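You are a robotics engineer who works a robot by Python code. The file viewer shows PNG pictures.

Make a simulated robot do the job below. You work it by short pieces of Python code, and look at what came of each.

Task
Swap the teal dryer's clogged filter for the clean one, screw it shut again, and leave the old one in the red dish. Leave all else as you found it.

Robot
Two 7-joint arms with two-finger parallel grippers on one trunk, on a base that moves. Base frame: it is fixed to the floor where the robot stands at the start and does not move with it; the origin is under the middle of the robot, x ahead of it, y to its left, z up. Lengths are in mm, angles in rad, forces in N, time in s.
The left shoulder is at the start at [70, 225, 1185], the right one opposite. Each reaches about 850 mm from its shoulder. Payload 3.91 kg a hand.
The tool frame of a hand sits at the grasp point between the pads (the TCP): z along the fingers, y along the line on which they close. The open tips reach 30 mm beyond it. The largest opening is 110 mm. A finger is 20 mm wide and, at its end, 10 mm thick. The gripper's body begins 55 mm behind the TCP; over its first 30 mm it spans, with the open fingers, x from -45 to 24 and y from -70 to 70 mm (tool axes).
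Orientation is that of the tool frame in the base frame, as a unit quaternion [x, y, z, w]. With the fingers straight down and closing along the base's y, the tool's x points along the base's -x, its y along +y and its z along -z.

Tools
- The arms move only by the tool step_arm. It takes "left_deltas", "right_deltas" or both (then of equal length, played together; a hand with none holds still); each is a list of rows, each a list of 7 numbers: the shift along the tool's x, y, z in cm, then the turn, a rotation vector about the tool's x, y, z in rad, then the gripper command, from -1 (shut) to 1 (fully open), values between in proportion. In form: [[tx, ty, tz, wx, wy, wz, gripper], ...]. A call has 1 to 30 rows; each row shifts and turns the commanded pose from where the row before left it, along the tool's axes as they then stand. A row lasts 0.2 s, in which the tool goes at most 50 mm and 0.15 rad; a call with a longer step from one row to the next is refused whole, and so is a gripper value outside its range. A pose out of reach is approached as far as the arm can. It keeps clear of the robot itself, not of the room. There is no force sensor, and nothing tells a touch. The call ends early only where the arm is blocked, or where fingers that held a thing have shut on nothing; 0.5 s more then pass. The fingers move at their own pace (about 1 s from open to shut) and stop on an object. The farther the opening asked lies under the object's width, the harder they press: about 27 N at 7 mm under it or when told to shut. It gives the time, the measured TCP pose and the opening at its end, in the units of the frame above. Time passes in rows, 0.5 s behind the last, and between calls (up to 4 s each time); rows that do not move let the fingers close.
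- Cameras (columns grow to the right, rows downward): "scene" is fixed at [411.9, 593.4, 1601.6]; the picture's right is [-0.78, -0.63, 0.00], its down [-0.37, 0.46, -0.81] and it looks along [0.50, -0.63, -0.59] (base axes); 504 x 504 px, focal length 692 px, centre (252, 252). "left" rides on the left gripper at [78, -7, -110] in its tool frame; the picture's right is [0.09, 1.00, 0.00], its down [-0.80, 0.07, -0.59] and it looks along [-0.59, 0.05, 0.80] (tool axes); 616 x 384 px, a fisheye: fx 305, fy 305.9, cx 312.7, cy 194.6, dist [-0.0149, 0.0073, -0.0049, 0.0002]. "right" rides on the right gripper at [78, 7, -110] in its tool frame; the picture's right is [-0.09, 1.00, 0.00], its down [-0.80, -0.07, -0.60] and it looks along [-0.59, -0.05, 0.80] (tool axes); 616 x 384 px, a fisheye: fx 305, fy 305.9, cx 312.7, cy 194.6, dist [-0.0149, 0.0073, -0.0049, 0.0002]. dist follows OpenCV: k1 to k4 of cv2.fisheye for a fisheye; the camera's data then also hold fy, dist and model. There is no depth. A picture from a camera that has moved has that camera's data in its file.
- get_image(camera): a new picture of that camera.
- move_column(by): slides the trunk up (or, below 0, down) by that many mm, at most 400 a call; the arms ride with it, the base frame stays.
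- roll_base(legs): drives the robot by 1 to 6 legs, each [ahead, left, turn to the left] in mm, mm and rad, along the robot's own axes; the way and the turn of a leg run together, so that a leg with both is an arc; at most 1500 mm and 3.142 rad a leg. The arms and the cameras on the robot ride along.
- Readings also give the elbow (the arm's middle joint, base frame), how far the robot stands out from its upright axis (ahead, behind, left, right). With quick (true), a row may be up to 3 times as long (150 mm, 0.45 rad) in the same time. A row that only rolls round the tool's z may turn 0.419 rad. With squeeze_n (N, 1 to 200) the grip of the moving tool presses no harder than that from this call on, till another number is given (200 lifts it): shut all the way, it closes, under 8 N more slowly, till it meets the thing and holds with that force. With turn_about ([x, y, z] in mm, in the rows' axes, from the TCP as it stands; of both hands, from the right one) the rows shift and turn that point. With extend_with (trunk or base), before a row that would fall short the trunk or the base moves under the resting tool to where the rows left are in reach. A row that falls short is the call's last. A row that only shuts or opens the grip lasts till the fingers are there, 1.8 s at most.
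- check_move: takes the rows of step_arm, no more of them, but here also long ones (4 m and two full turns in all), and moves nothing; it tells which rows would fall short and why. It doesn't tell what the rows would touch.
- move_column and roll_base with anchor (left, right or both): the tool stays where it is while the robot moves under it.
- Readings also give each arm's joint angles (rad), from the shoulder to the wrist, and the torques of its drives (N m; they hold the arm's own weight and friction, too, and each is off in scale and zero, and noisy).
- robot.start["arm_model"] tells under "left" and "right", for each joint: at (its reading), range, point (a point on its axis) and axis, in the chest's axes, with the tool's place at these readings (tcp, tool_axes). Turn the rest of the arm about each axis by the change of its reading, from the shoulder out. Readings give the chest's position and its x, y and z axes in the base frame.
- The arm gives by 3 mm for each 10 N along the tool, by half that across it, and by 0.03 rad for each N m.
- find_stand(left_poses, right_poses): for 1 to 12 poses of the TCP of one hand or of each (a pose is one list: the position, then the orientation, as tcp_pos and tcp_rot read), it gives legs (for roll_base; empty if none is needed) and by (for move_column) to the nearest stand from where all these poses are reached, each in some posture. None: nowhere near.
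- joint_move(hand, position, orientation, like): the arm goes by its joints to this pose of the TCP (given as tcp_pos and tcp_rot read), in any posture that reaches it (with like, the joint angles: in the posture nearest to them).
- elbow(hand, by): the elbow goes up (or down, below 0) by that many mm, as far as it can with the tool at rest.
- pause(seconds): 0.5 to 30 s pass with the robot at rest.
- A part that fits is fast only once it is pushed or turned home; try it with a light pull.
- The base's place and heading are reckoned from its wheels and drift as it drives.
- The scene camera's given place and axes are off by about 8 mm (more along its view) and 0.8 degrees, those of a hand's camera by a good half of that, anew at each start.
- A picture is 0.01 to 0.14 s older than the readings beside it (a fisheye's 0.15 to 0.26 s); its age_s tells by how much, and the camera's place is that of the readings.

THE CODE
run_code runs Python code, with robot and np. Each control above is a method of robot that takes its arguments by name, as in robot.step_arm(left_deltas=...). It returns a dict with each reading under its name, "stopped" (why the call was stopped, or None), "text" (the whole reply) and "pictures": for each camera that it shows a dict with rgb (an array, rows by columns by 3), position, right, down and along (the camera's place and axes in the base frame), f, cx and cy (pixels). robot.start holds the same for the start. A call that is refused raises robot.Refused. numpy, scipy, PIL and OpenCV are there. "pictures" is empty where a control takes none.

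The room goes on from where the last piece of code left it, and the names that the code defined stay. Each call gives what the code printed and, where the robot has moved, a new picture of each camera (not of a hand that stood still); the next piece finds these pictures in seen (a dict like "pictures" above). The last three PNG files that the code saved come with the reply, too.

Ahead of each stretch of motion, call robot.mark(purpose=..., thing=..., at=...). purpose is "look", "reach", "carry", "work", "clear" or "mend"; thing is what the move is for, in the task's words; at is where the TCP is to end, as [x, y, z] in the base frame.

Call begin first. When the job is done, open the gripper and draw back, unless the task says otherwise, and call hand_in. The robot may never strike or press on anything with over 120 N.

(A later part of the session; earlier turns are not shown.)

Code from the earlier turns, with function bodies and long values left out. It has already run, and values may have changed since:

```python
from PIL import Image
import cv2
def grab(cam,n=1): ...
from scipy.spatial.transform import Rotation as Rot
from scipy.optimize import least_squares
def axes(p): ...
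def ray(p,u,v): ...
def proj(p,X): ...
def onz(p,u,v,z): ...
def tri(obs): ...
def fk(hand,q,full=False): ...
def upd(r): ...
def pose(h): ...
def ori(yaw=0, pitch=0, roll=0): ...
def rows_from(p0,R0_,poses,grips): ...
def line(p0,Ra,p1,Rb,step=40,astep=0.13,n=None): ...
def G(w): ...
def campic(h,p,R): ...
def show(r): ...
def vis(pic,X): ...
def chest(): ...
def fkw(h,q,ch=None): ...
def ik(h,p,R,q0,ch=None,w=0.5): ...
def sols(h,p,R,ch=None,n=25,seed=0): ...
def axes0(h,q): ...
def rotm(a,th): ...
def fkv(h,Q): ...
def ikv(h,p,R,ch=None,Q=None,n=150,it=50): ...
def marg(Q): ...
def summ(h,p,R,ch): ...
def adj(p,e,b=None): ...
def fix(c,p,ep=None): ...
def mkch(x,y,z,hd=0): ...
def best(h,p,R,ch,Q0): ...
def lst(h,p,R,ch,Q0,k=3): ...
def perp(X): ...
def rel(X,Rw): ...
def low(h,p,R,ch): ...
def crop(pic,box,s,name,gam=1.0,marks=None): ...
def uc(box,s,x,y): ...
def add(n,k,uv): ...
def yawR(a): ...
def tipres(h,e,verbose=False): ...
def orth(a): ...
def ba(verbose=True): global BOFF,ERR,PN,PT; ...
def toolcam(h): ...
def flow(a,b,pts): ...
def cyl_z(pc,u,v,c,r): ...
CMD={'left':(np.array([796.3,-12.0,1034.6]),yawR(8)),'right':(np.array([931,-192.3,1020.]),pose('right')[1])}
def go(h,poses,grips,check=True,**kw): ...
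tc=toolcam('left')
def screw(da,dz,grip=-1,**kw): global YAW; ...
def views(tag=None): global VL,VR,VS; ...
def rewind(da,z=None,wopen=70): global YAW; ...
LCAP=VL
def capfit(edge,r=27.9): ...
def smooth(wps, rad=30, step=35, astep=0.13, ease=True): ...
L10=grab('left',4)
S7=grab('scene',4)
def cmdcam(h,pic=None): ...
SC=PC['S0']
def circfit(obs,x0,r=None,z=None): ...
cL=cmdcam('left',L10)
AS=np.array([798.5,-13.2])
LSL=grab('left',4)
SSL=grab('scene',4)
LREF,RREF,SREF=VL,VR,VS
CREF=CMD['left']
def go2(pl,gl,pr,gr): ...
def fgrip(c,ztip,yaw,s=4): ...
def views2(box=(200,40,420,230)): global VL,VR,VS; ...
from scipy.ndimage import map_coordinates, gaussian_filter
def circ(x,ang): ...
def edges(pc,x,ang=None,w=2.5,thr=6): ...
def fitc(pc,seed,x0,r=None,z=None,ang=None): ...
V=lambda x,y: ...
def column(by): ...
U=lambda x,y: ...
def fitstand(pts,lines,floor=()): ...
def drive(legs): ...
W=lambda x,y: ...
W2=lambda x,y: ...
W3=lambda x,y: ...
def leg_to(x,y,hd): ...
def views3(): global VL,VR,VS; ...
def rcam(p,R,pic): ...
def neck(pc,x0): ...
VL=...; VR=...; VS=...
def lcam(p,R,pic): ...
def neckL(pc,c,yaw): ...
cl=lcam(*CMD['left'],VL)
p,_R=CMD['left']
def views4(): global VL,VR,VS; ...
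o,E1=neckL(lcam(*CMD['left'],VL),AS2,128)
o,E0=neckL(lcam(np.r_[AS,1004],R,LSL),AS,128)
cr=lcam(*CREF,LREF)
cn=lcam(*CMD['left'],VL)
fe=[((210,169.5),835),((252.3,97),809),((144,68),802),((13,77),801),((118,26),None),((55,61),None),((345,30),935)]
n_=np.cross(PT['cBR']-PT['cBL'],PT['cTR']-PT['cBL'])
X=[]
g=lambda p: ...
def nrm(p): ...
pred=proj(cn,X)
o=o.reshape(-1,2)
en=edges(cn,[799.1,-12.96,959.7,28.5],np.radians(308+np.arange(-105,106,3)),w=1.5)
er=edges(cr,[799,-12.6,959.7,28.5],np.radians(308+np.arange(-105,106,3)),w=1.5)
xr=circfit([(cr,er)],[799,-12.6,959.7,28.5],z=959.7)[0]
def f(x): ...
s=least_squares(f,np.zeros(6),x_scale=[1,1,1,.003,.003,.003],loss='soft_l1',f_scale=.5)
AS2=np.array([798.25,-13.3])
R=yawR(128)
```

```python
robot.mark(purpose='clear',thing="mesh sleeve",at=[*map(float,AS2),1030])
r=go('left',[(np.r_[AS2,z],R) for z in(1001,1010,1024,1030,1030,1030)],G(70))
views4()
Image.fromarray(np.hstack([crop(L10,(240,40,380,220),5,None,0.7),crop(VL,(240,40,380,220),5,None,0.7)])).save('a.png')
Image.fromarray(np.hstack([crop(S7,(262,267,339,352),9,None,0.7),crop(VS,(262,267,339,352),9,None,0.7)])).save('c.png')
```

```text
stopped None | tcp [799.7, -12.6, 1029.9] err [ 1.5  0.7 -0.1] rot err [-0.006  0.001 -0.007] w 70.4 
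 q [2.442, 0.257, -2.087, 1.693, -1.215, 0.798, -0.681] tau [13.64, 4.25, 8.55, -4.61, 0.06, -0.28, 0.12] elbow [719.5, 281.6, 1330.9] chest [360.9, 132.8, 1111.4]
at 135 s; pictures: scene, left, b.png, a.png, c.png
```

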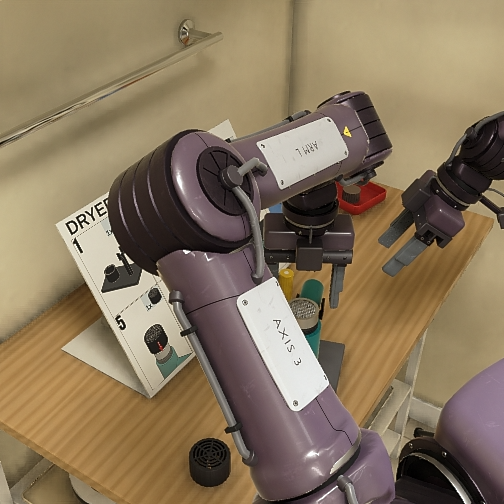

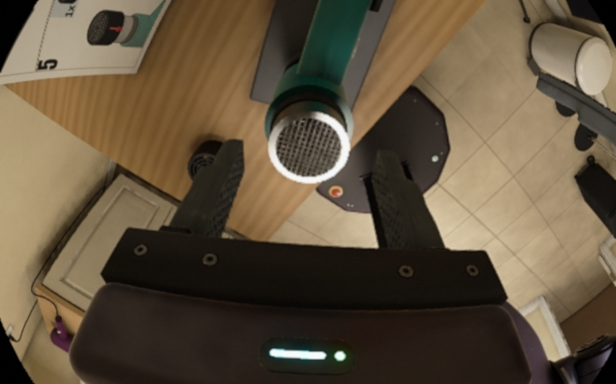

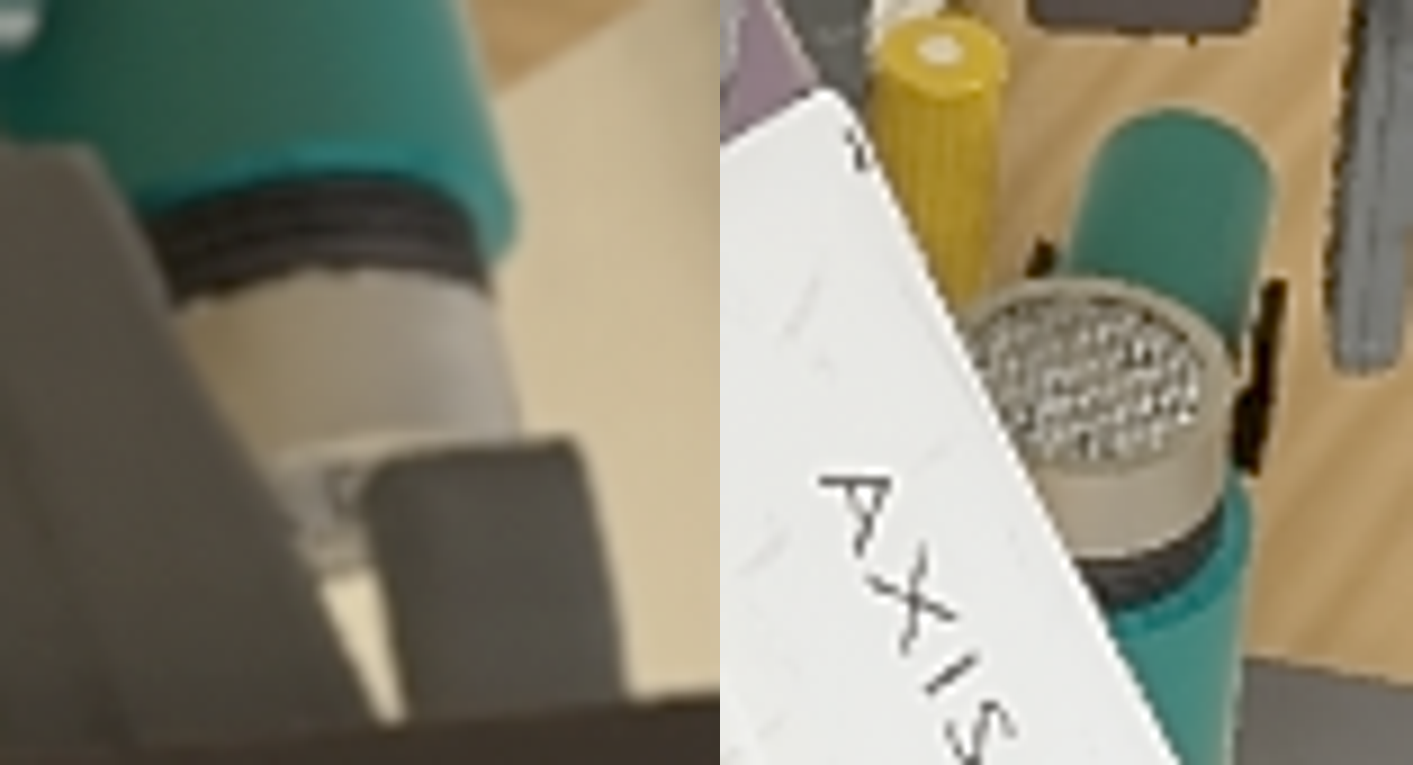

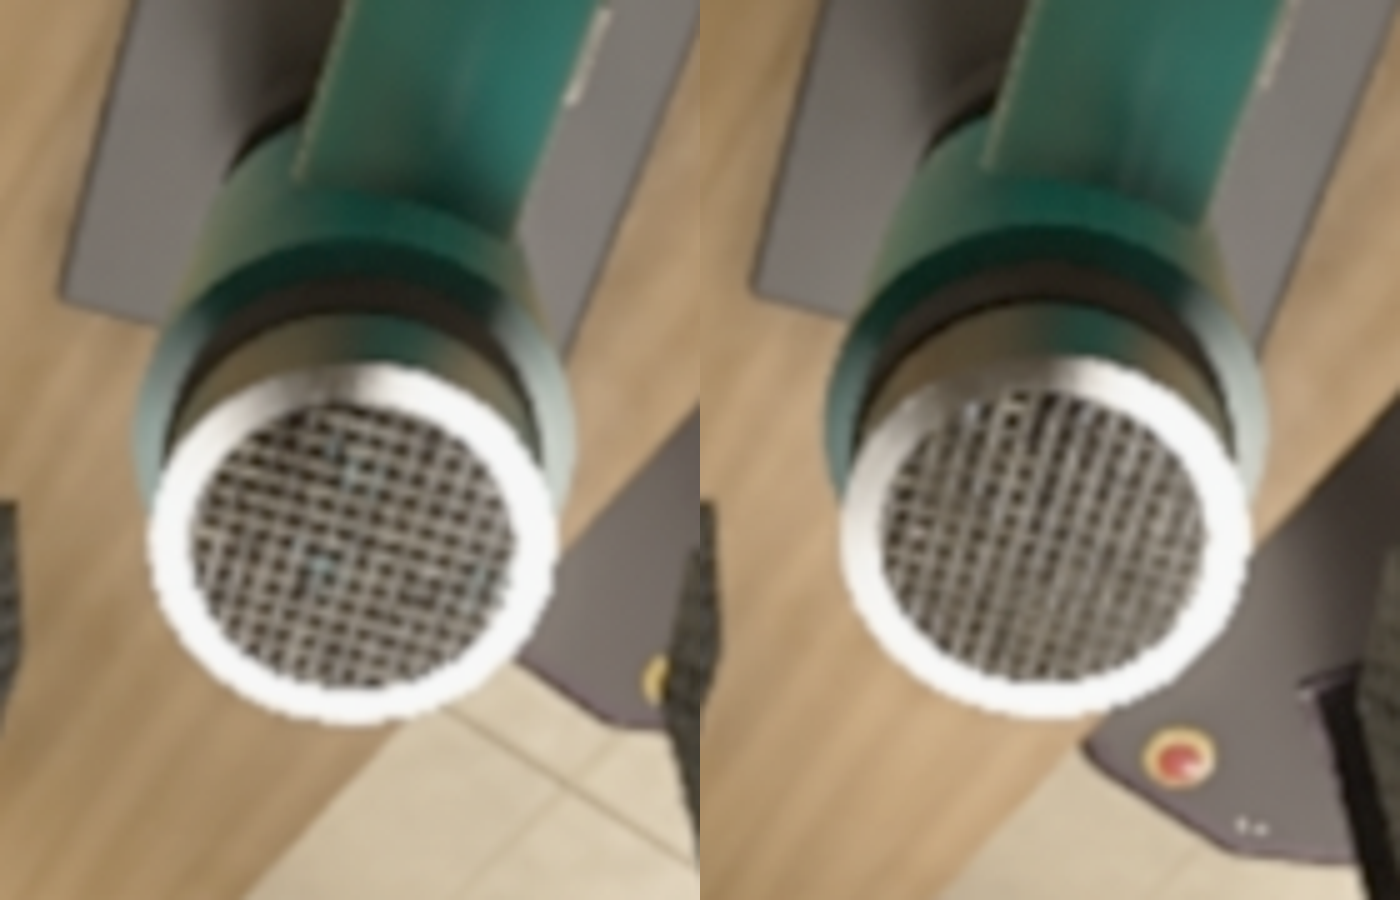

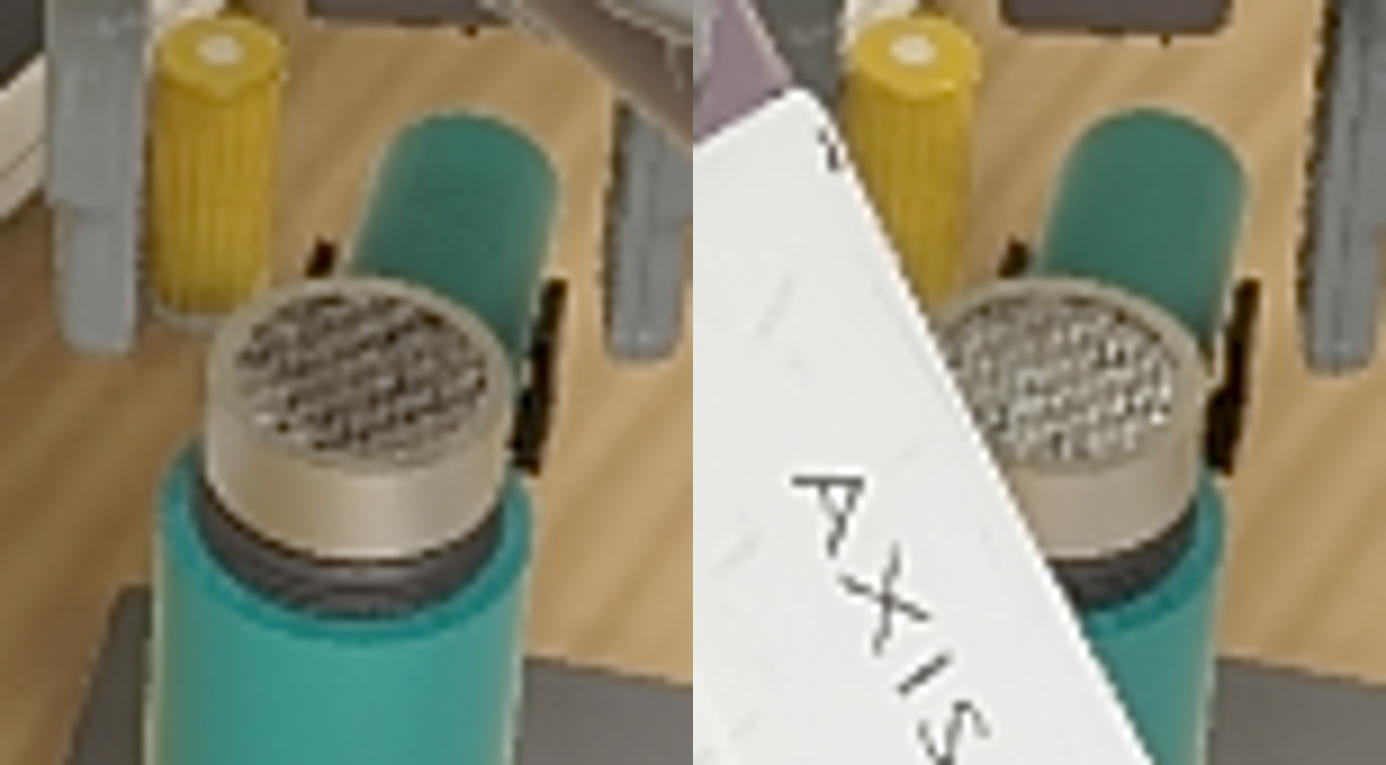

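```python
cl=lcam(*CMD['left'],VL); LSV=VL; RSV=VR; SSV=VS
xs,e,sd=fitc(cl,None,[799.5,-13,988,23.3],r=23.45); print('sleeve',xs,sd, 'ref',fitc(cL,None,[798.3,-13,989,23.3],r=23.45)[0])
en=edges(cl,[799.5,-13.2,959.7,28.7],np.radians(308+np.arange(-105,106,3)),w=2); print('shoulder',circfit([(cl,en)],xr,r=xr[3])[0])
pc_=onz(cr,210,169.5,835); print('parked cap (ref frame)',pc_,onz(SC,*uc((160,260),4,201,773),835))
CP=np.array([820.0,159.0])
robot.mark(purpose='reach',thing="teal dryer's cap",at=[*map(float,CP),838])
p,R=CMD['left']
ps=smooth([(p,R),([818,150,1040],yawR(178)),([*CP,878],yawR(228))],rad=80); ps+=[ps[-1]]*2
r=go('left',ps,G(78)); YAW=228.
VL=grab('left',4); _=crop(VL,(200,30,420,220),5,'a.png',0.7)
```

```text
sleeve [798.54 -12.42 987.2   23.45] 0.22211694554896078 ref [798.38 -12.61 988.69  23.45]
shoulder [799.7  -12.7  958.39  29.09]
parked cap (ref frame) [818.604 157.482 835.   ] [816.933 157.163 835.   ]
stopped None | tcp [820.4, 157.7, 878.5] err [ 0.4 -1.3  0.5] rot err [ 0.001 -0.006  0.002] w 78.4 
 q [2.253, 0.831, -2.269, 2.126, -1.197, 0.293, 0.892] tau [11.9, -3.74, 10.54, -2.12, 0.04, -0.14, 0.14] elbow [760.0, 429.3, 1233.2] chest [361.5, 133.3, 1108.9]
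at 140 s; pictures: scene, left, a.png
```

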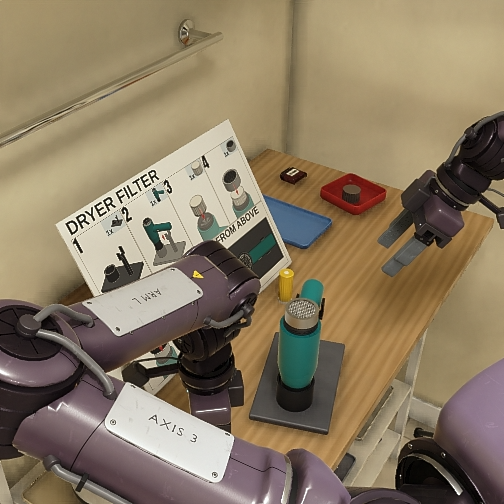

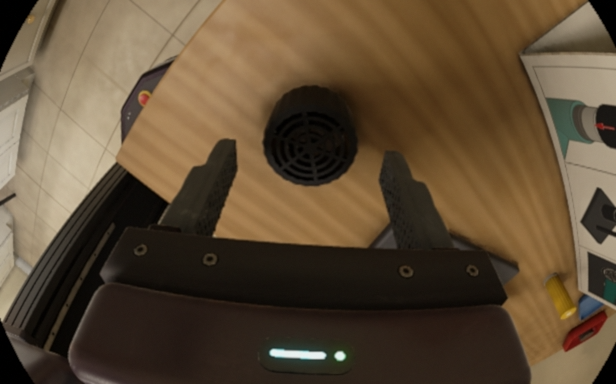

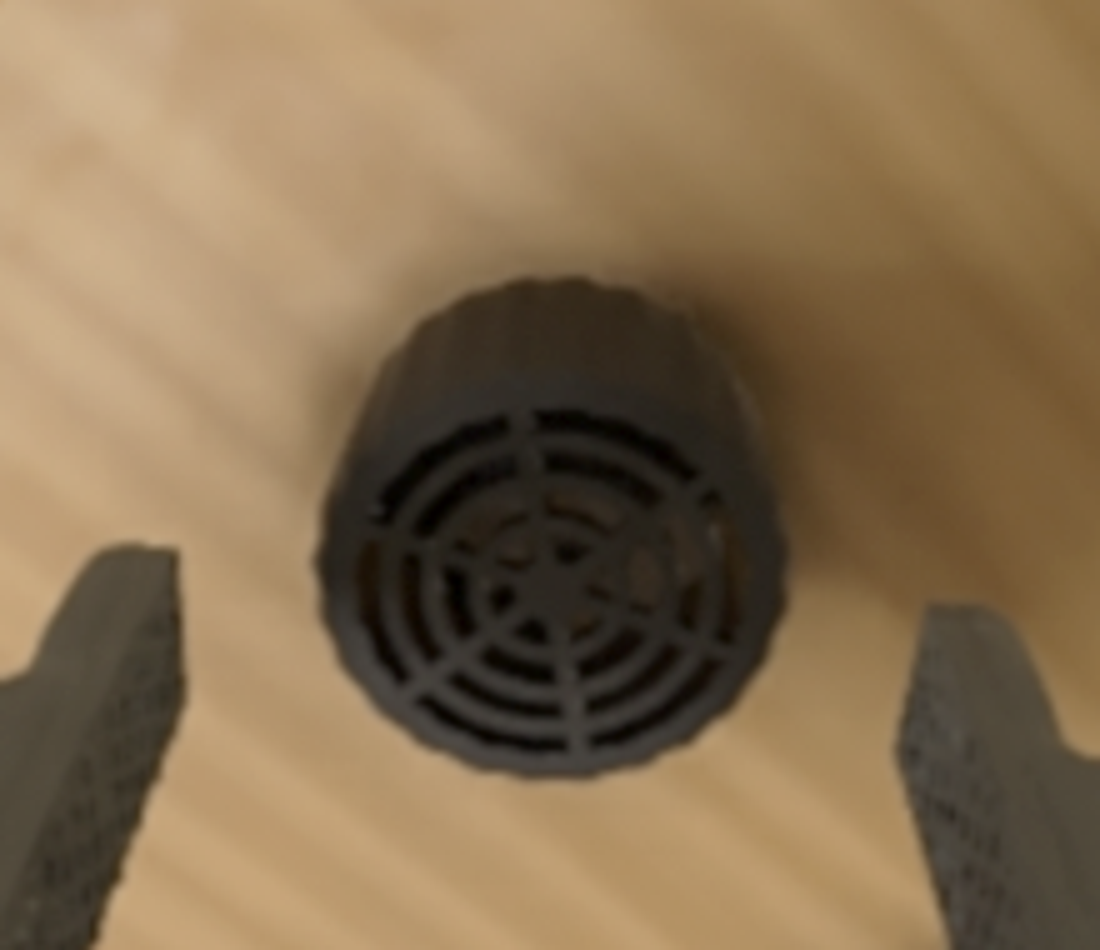

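```python
C=onz(tc,*uc((200,30),5,548,592),43.3); print(C)
p,R=CMD['left']; CP2=(p+R.apply([C[0]-0.3,C[1],0]))[:2]; print(CP2)
robot.mark(purpose='reach',thing="teal dryer's cap",at=[*map(float,CP2),838])
r=go('left',[(np.r_[CP2,z],R) for z in(866,850,840,837.5,837.5,837.5,837.5)],[G(74)]*5+[-1,-1])
LC1=grab('left',4)
AC=np.array([799.0,-12.8])
robot.mark(purpose='carry',thing="teal dryer's cap (back on the dryer)",at=[*map(float,AC),1003])
p,R=CMD['left']
ps=smooth([(p,R),(p+[0,0,30],R),([816,150,1046],yawR(278)),([*AC,1042],yawR(326)),([*AC,1033],yawR(326))],rad=[15,80,8]); ps+=[ps[-1]]*2; print(len(ps))
r=go('left',ps,-1); YAW=326.
views4()
Image.fromarray(np.hstack([crop(LC1,(240,50,380,240),5,None,0.7),crop(VL,(240,50,380,240),5,None,0.7)])).save('a.png')
```

```text
[-0.115 -0.425 43.3  ]
[819.406 158.976]
stopped None | tcp [820.2, 157.7, 837.9] err [ 0.8 -1.3  0.4] rot err [-0.004 -0.011 -0.007] w 56.3 
 q [2.114, 0.843, -2.248, 2.105, -1.166, 0.176, 0.883] tau [11.95, -2.09, 9.52, -1.12, -0.04, -0.16, 0.1] elbow [775.9, 427.2, 1206.4] chest [361.3, 133.3, 1108.4]
19
stopped None | tcp [799.7, -13.6, 1033.1] err [ 0.7 -0.8  0.1] rot err [ 0.006 -0.006 -0.005] w 56.3 
 q [2.442, 0.26, -2.08, 1.689, -1.223, 0.794, 2.768] tau [13.88, 4.32, 8.25, -4.96, -0.09, -0.07, 0.08] elbow [714.9, 282.4, 1327.4] chest [361.2, 133.0, 1110.5]
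at 147 s; pictures: scene, left, b.png, a.png
```

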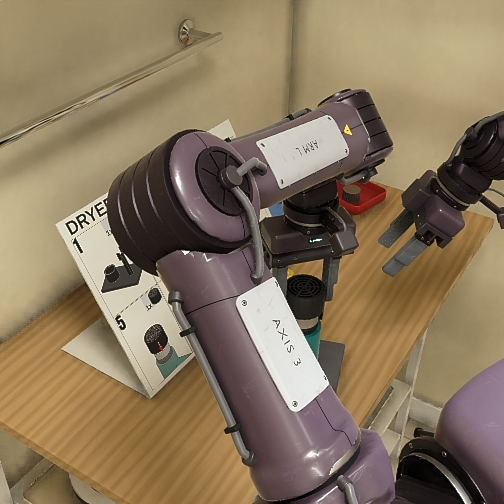

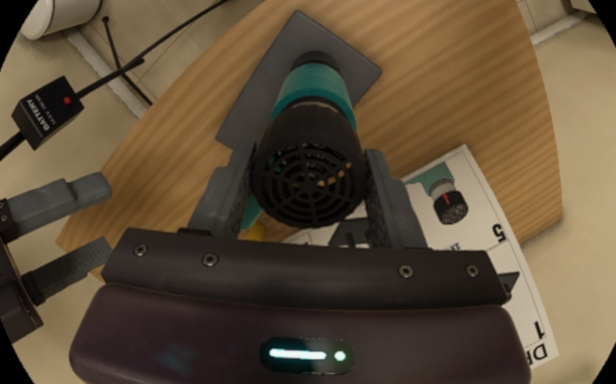

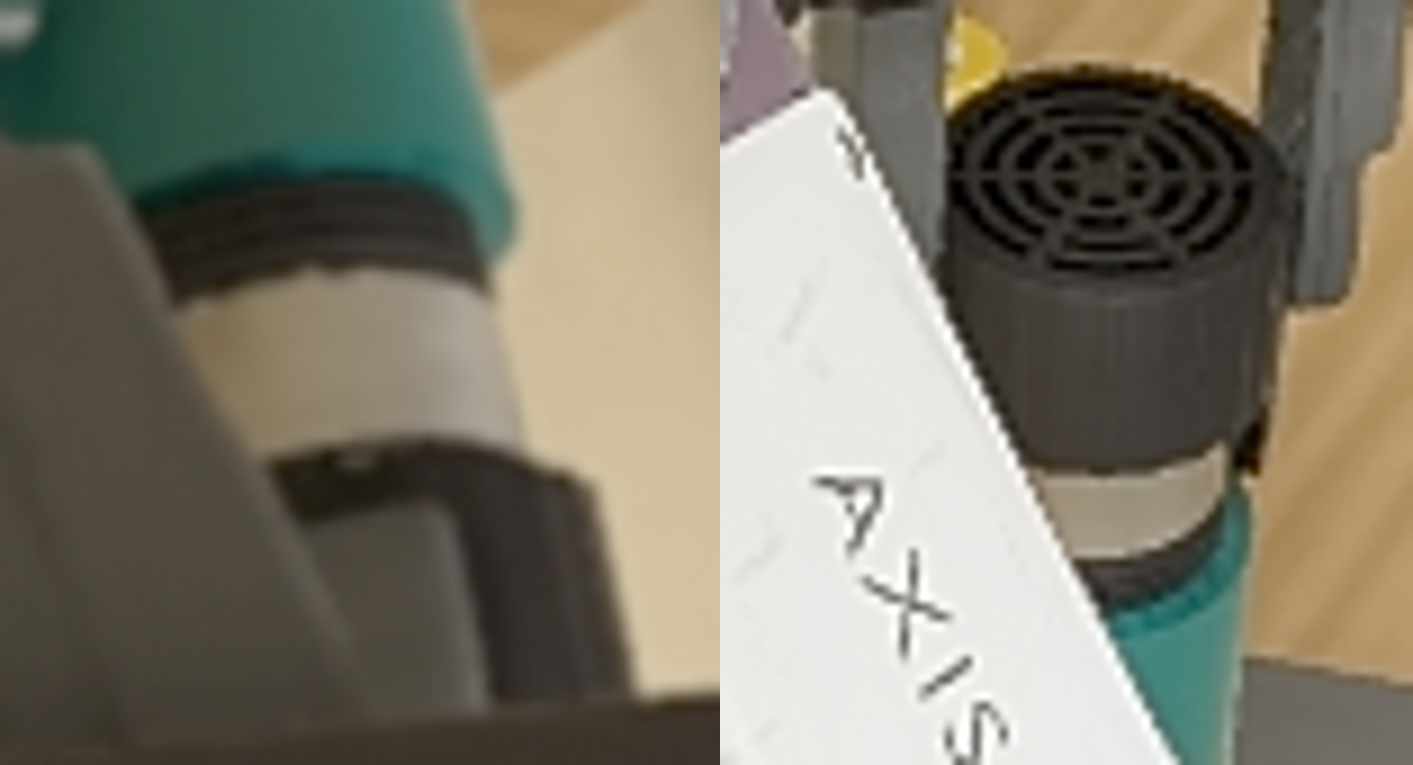

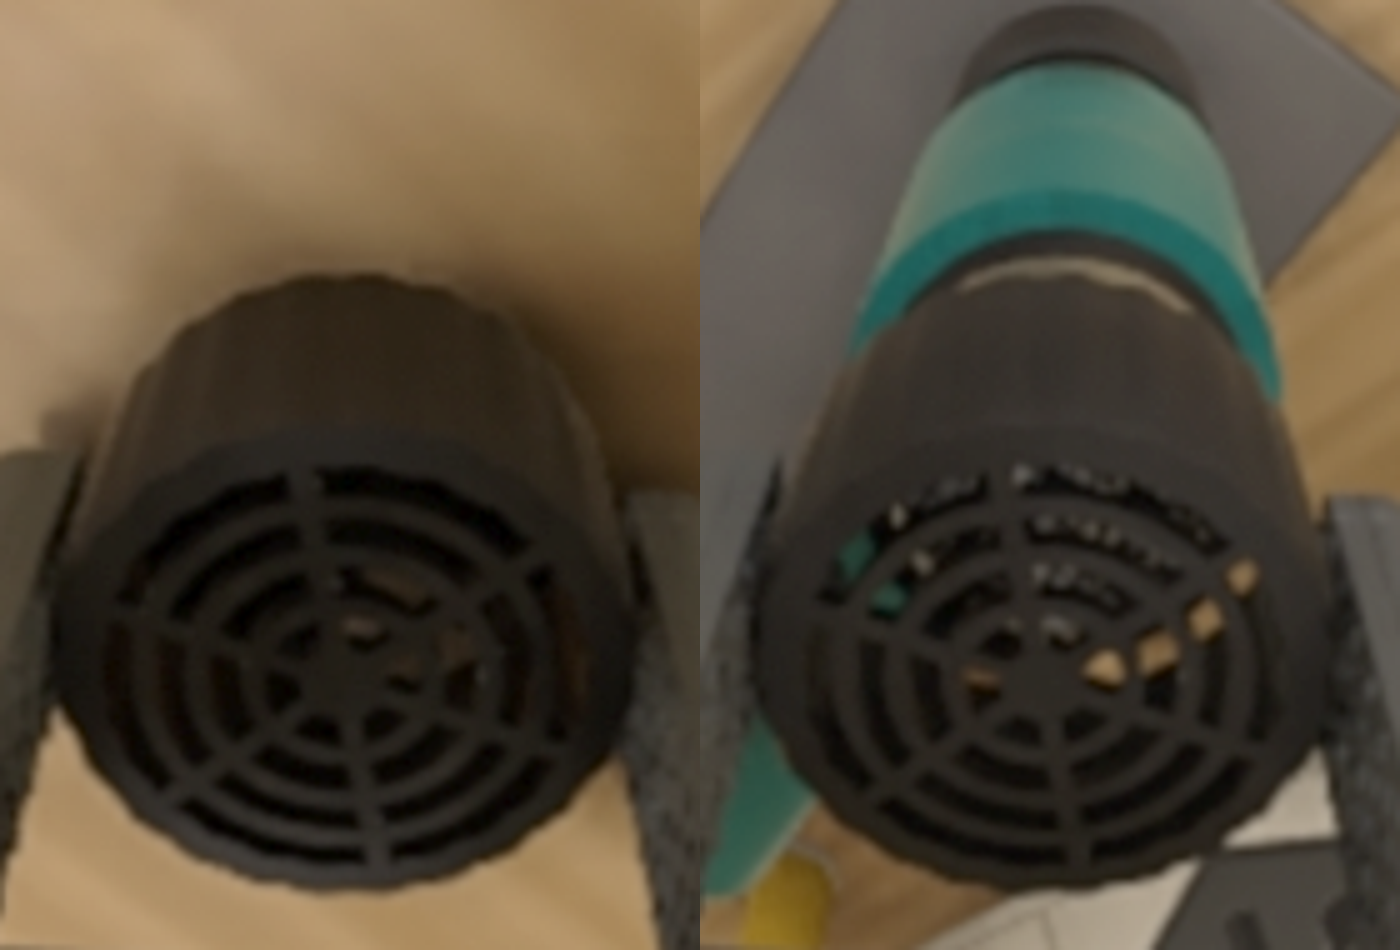

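```python
cl=lcam(*CMD['left'],VL); cR=rcam(*CMD['right'],VR)
x=[799,-12.5,958.4,29.09]
for k in range(2):
    en=edges(cl,x,np.radians(146+np.arange(-75,76,3)),w=2.5); x=circfit([(cl,en)],x,r=29.09,z=958.4)[0]
print('shoulder',x,circfit([(cl,en)],x,r=29.09)[0])
x=[x[0],x[1],958.4,23.9]
for k in range(2):
    e2=edges(cl,x,np.radians(146+np.arange(-55,56,3)),w=2.5); x=circfit([(cl,e2)],x,r=23.9,z=958.4)[0]
print('neck base',x)
print('cap centre',[onz(cl,307.9,184.5,1033-d) for d in(4,5,6)])
print('scene cap',[onz(SC,304.05,286.3,z) for z in(1028,1029.5,1031)],'sleeve',onz(SC,302.3,308.2,988.7))
def sil(uv,r):
    d=ray(cR,*uv); n=np.array([-d[1],d[0]]); n/=np.linalg.norm(n); return n,(cR['position'][:2]-AC)@n-r
Z=lambda x,y:uc((400,135),9,x,y)
print('right cam: cap',sil(Z(600,510),28),sil(Z(630,680),28),'sleeve',sil(Z(503,340),22.6),sil(Z(521,430),22.6),'body',sil(Z(508,170),28.7))
print('cap bottom z',cyl_z(cR,*Z(400,440),AC,28),'sleeve bottom z',cyl_z(cR,*Z(360,266),AC,22.6))
_=crop(VL,(240,50,380,150),8,'a.png',0.7,en+e2)
```

```text
shoulder [801.51 -13.22 958.4   29.09] [801.9  -13.44 956.64  29.09]
neck base [801.37 -13.15 958.4   23.9 ]
cap centre [array([ 797.593,  -12.126, 1029.   ]), array([ 798.174,  -12.491, 1028.   ]), array([ 798.756,  -12.856, 1027.   ])]
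scene cap [array([ 796.148,  -11.341, 1028.   ]), array([ 795.13 ,   -9.754, 1029.5  ]), array([ 794.111,   -8.168, 1031.   ])] sleeve [797.148 -12.754 988.7  ]
right cam: cap (array([-0.89 ,  0.456]), np.float64(0.34192768585436184)) (array([-0.889,  0.459]), np.float64(-0.43944816918210705)) sleeve (array([-0.88 ,  0.475]), np.float64(-0.09806441917666575)) (array([-0.879,  0.476]), np.float64(-0.4956112994501929)) body (array([-0.889,  0.458]), np.float64(-0.9444758896457692))
cap bottom z 992.876312176074 sleeve bottom z 972.0726908736005
at 147 s; pictures: a.png
```

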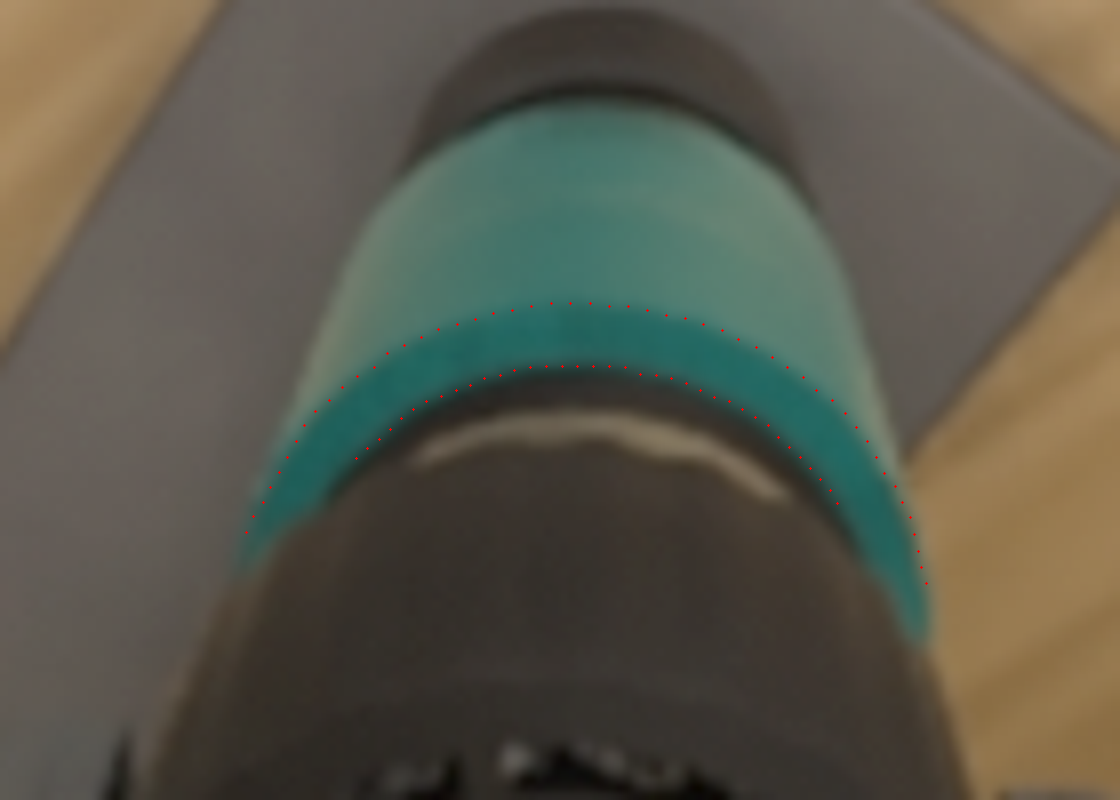

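```python
AC=np.array([799.9,-13.2]); R=yawR(YAW)
r=go('left',[(np.r_[AC,z],R) for z in(1032,1029,1025,1020,1016,1014,1014,1014)],-1)
views4()
cl=lcam(*CMD['left'],VL)
x=[801,-13,958.4,29.09]
for k in range(2):
    en=edges(cl,x,np.radians(146+np.arange(-60,61,3)),w=2.5); x=circfit([(cl,en)],x,r=29.09,z=958.4)[0]
print('shoulder',x)
Image.fromarray(np.hstack([crop(LCAP,(240,50,380,240),5,None,0.7),crop(VL,(240,50,380,240),5,None,0.7)])).save('a.png')
```

```text
stopped None | tcp [802.7, -13.5, 1014.4] err [ 2.8 -0.3  0.4] rot err [ 0.005 -0.004 -0.003] w 56.3 
 q [2.402, 0.271, -2.082, 1.71, -1.203, 0.745, 2.787] tau [13.73, 4.01, 8.74, -4.66, 0.11, -0.23, 0.1] elbow [727.7, 283.8, 1320.8] chest [361.2, 133.0, 1110.5]
shoulder [800.99 -13.95 958.4   29.09]
at 149 s; pictures: scene, left, b.png, a.png
```

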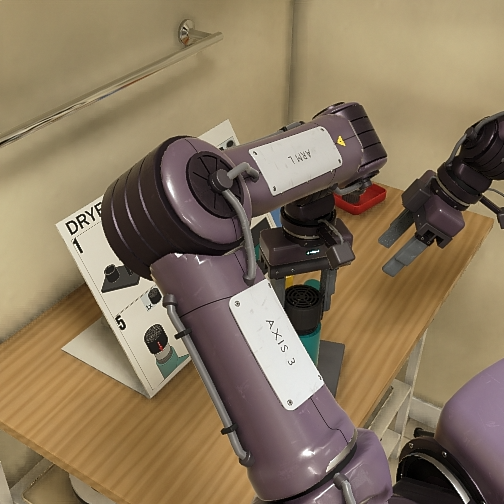

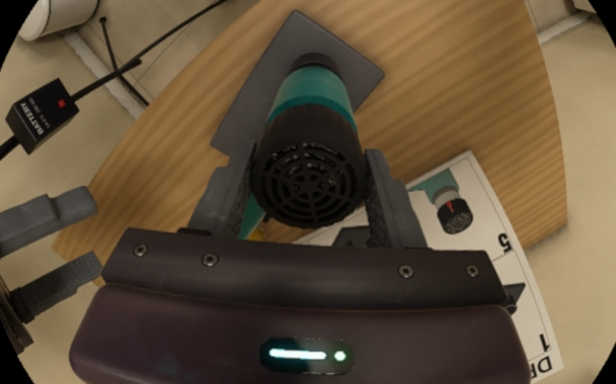

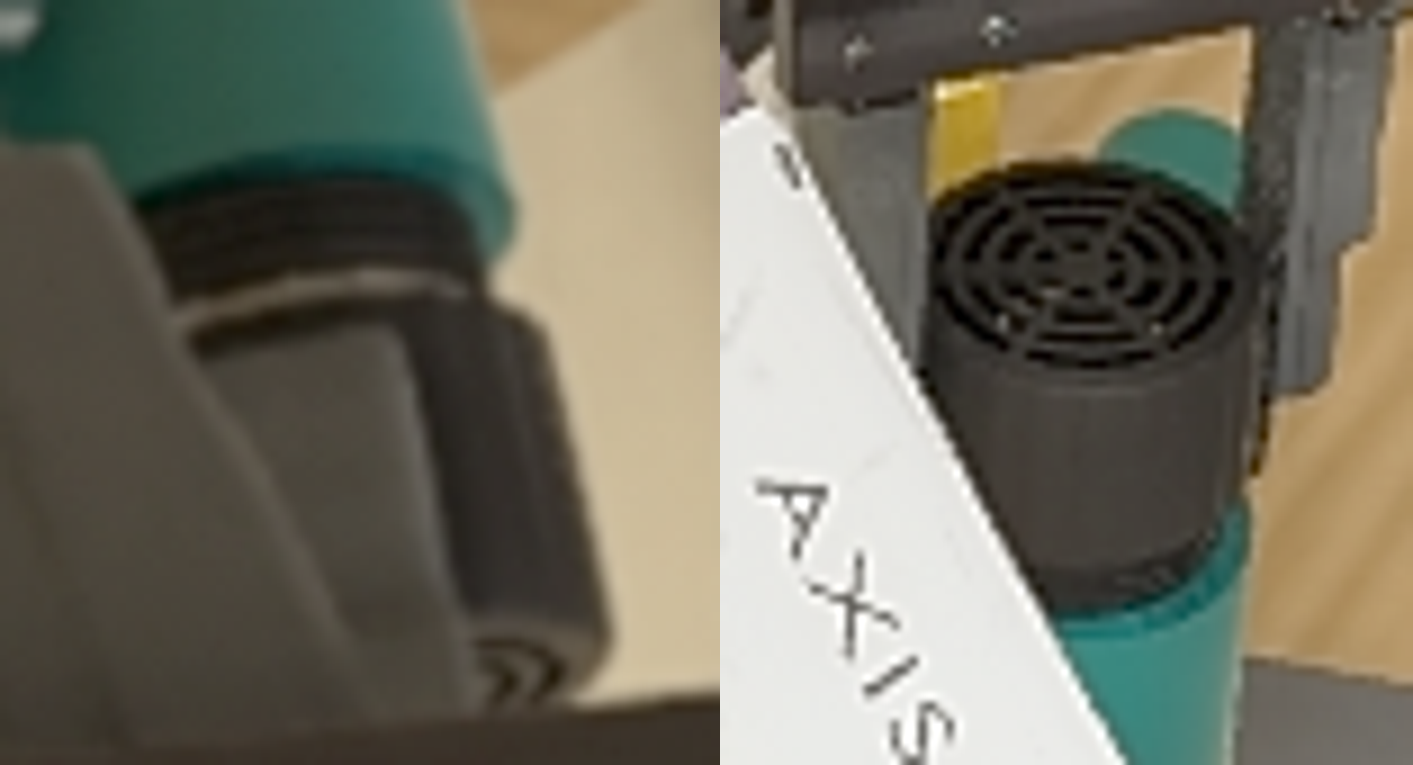

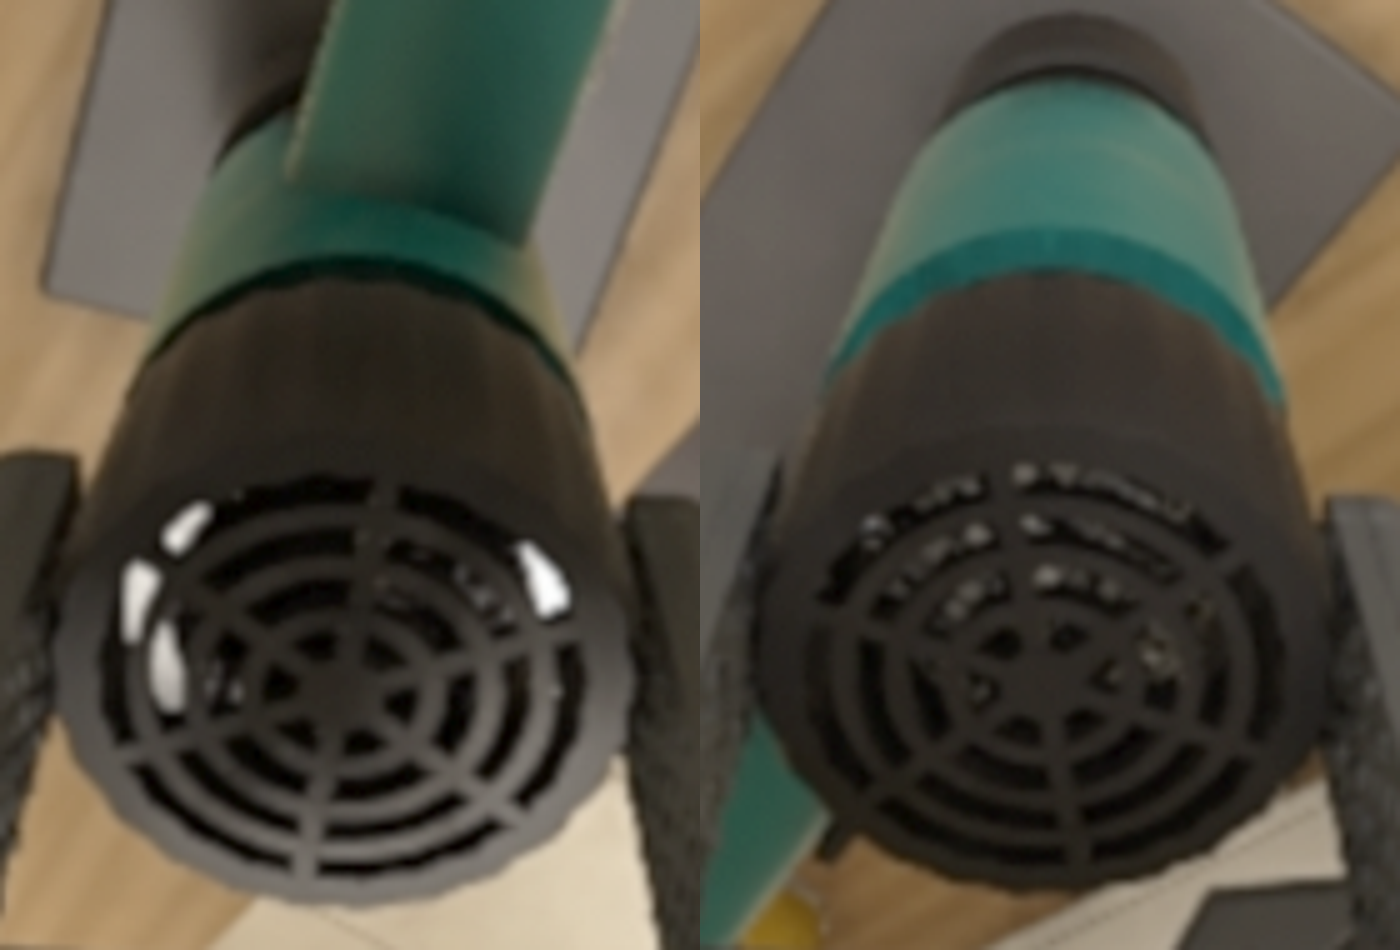

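```python
AC=np.array([799.7,-13.8]); R=yawR(YAW)
robot.mark(purpose='work',thing="teal dryer's cap (screw shut)",at=[*map(float,AC),1001])
ps=[(np.r_[AC,z],R) for z in(1013,1011,1009,1007.5)]+[(np.r_[AC,1007-0.75*i/11],yawR(YAW-90*i/11)) for i in range(1,12)]
r=go('left',ps,-1); YAW-=90
views4(); _=crop(VL,(190,40,430,250),5,'a.png',0.7)
```

```text
stopped None | tcp [800.0, -13.5, 1005.9] err [ 0.3  0.3 -0.4] rot err [-0.   -0.   -0.01] w 56.3 
 q [2.529, 0.194, -2.265, 1.763, -0.937, 0.831, 1.353] tau [14.89, 6.89, 8.56, -5.37, -0.01, -0.14, 0.14] elbow [697.6, 274.5, 1347.8] chest [361.5, 132.7, 1111.0]
at 152 s; pictures: scene, left, b.png, a.png
```

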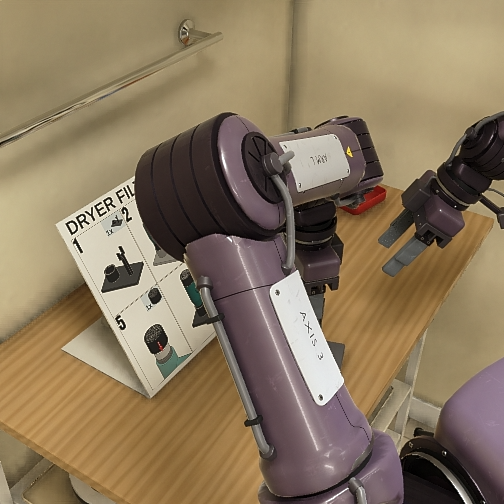

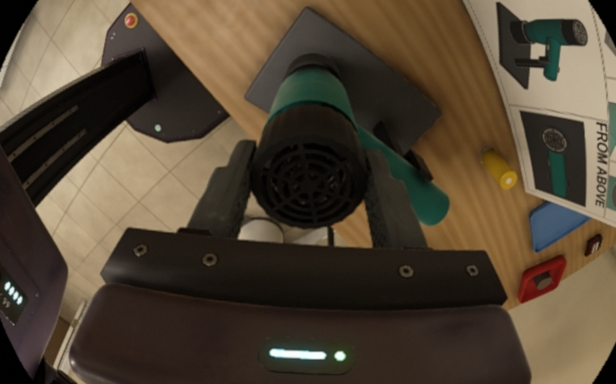

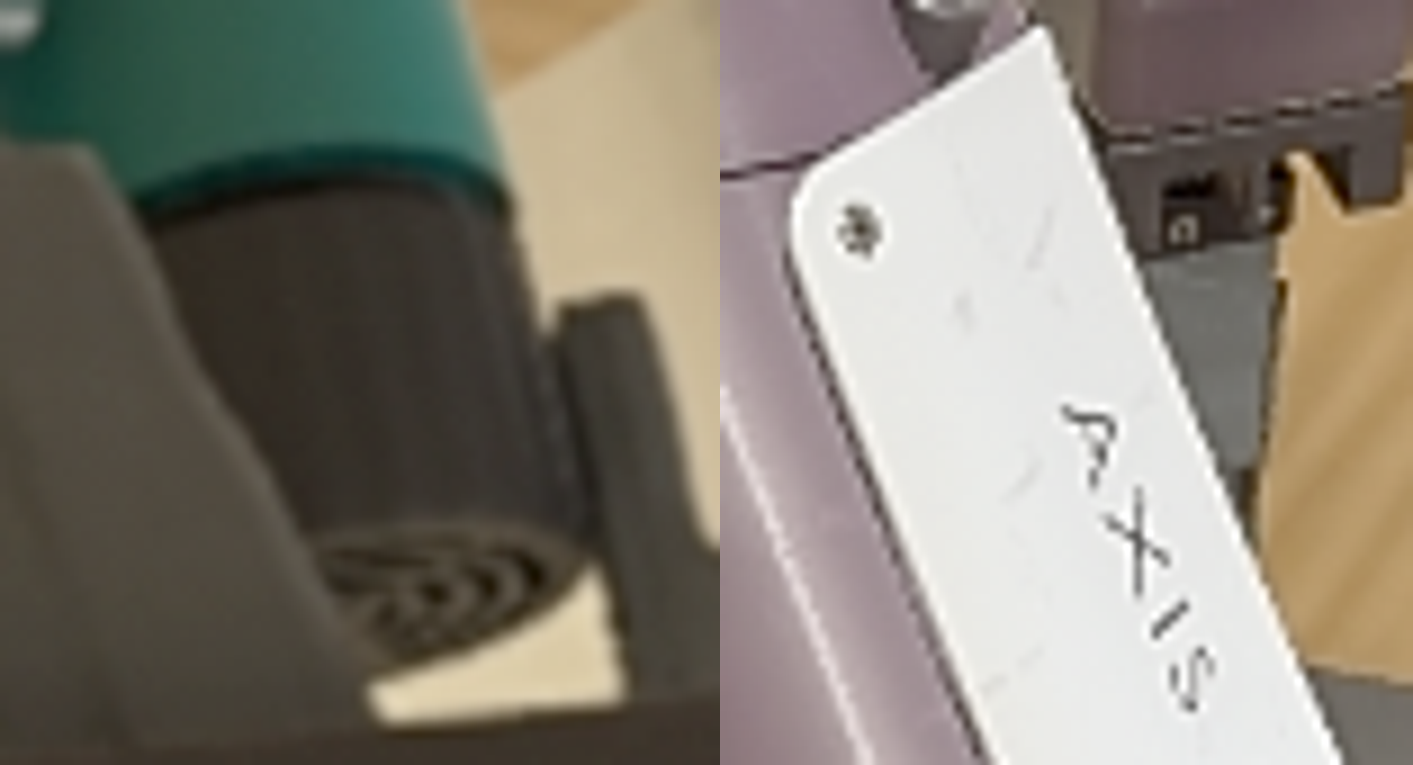

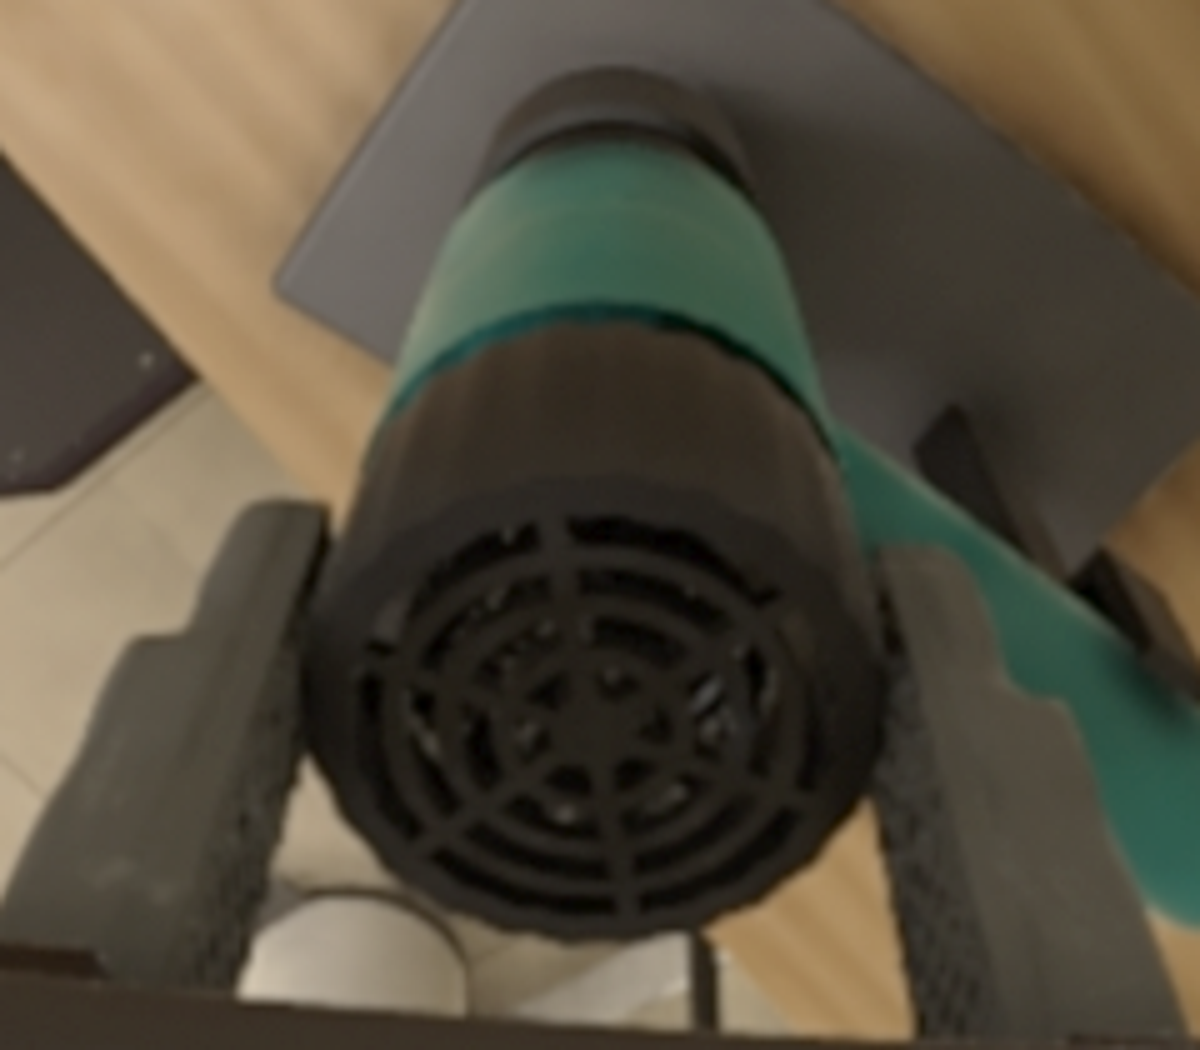

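```python
r=screw(-235,-2.8); views4(); _=crop(VL,(190,40,430,250),5,'a.png',0.7); print(YAW)
```

```text
stopped None | tcp [800.4, -14.4, 1003.9] err [ 0.7 -0.6  0.4] rot err [-0.002 -0.002 -0.011] w 56.3 
 q [2.594, 0.143, -2.358, 1.778, -0.789, 0.871, -2.676] tau [13.47, 6.59, 7.2, -6.05, 0.5, -0.74, 0.15] elbow [677.4, 265.8, 1357.6] chest [361.0, 133.2, 1110.2]
1.0
at 159 s; pictures: scene, left, b.png, a.png
```

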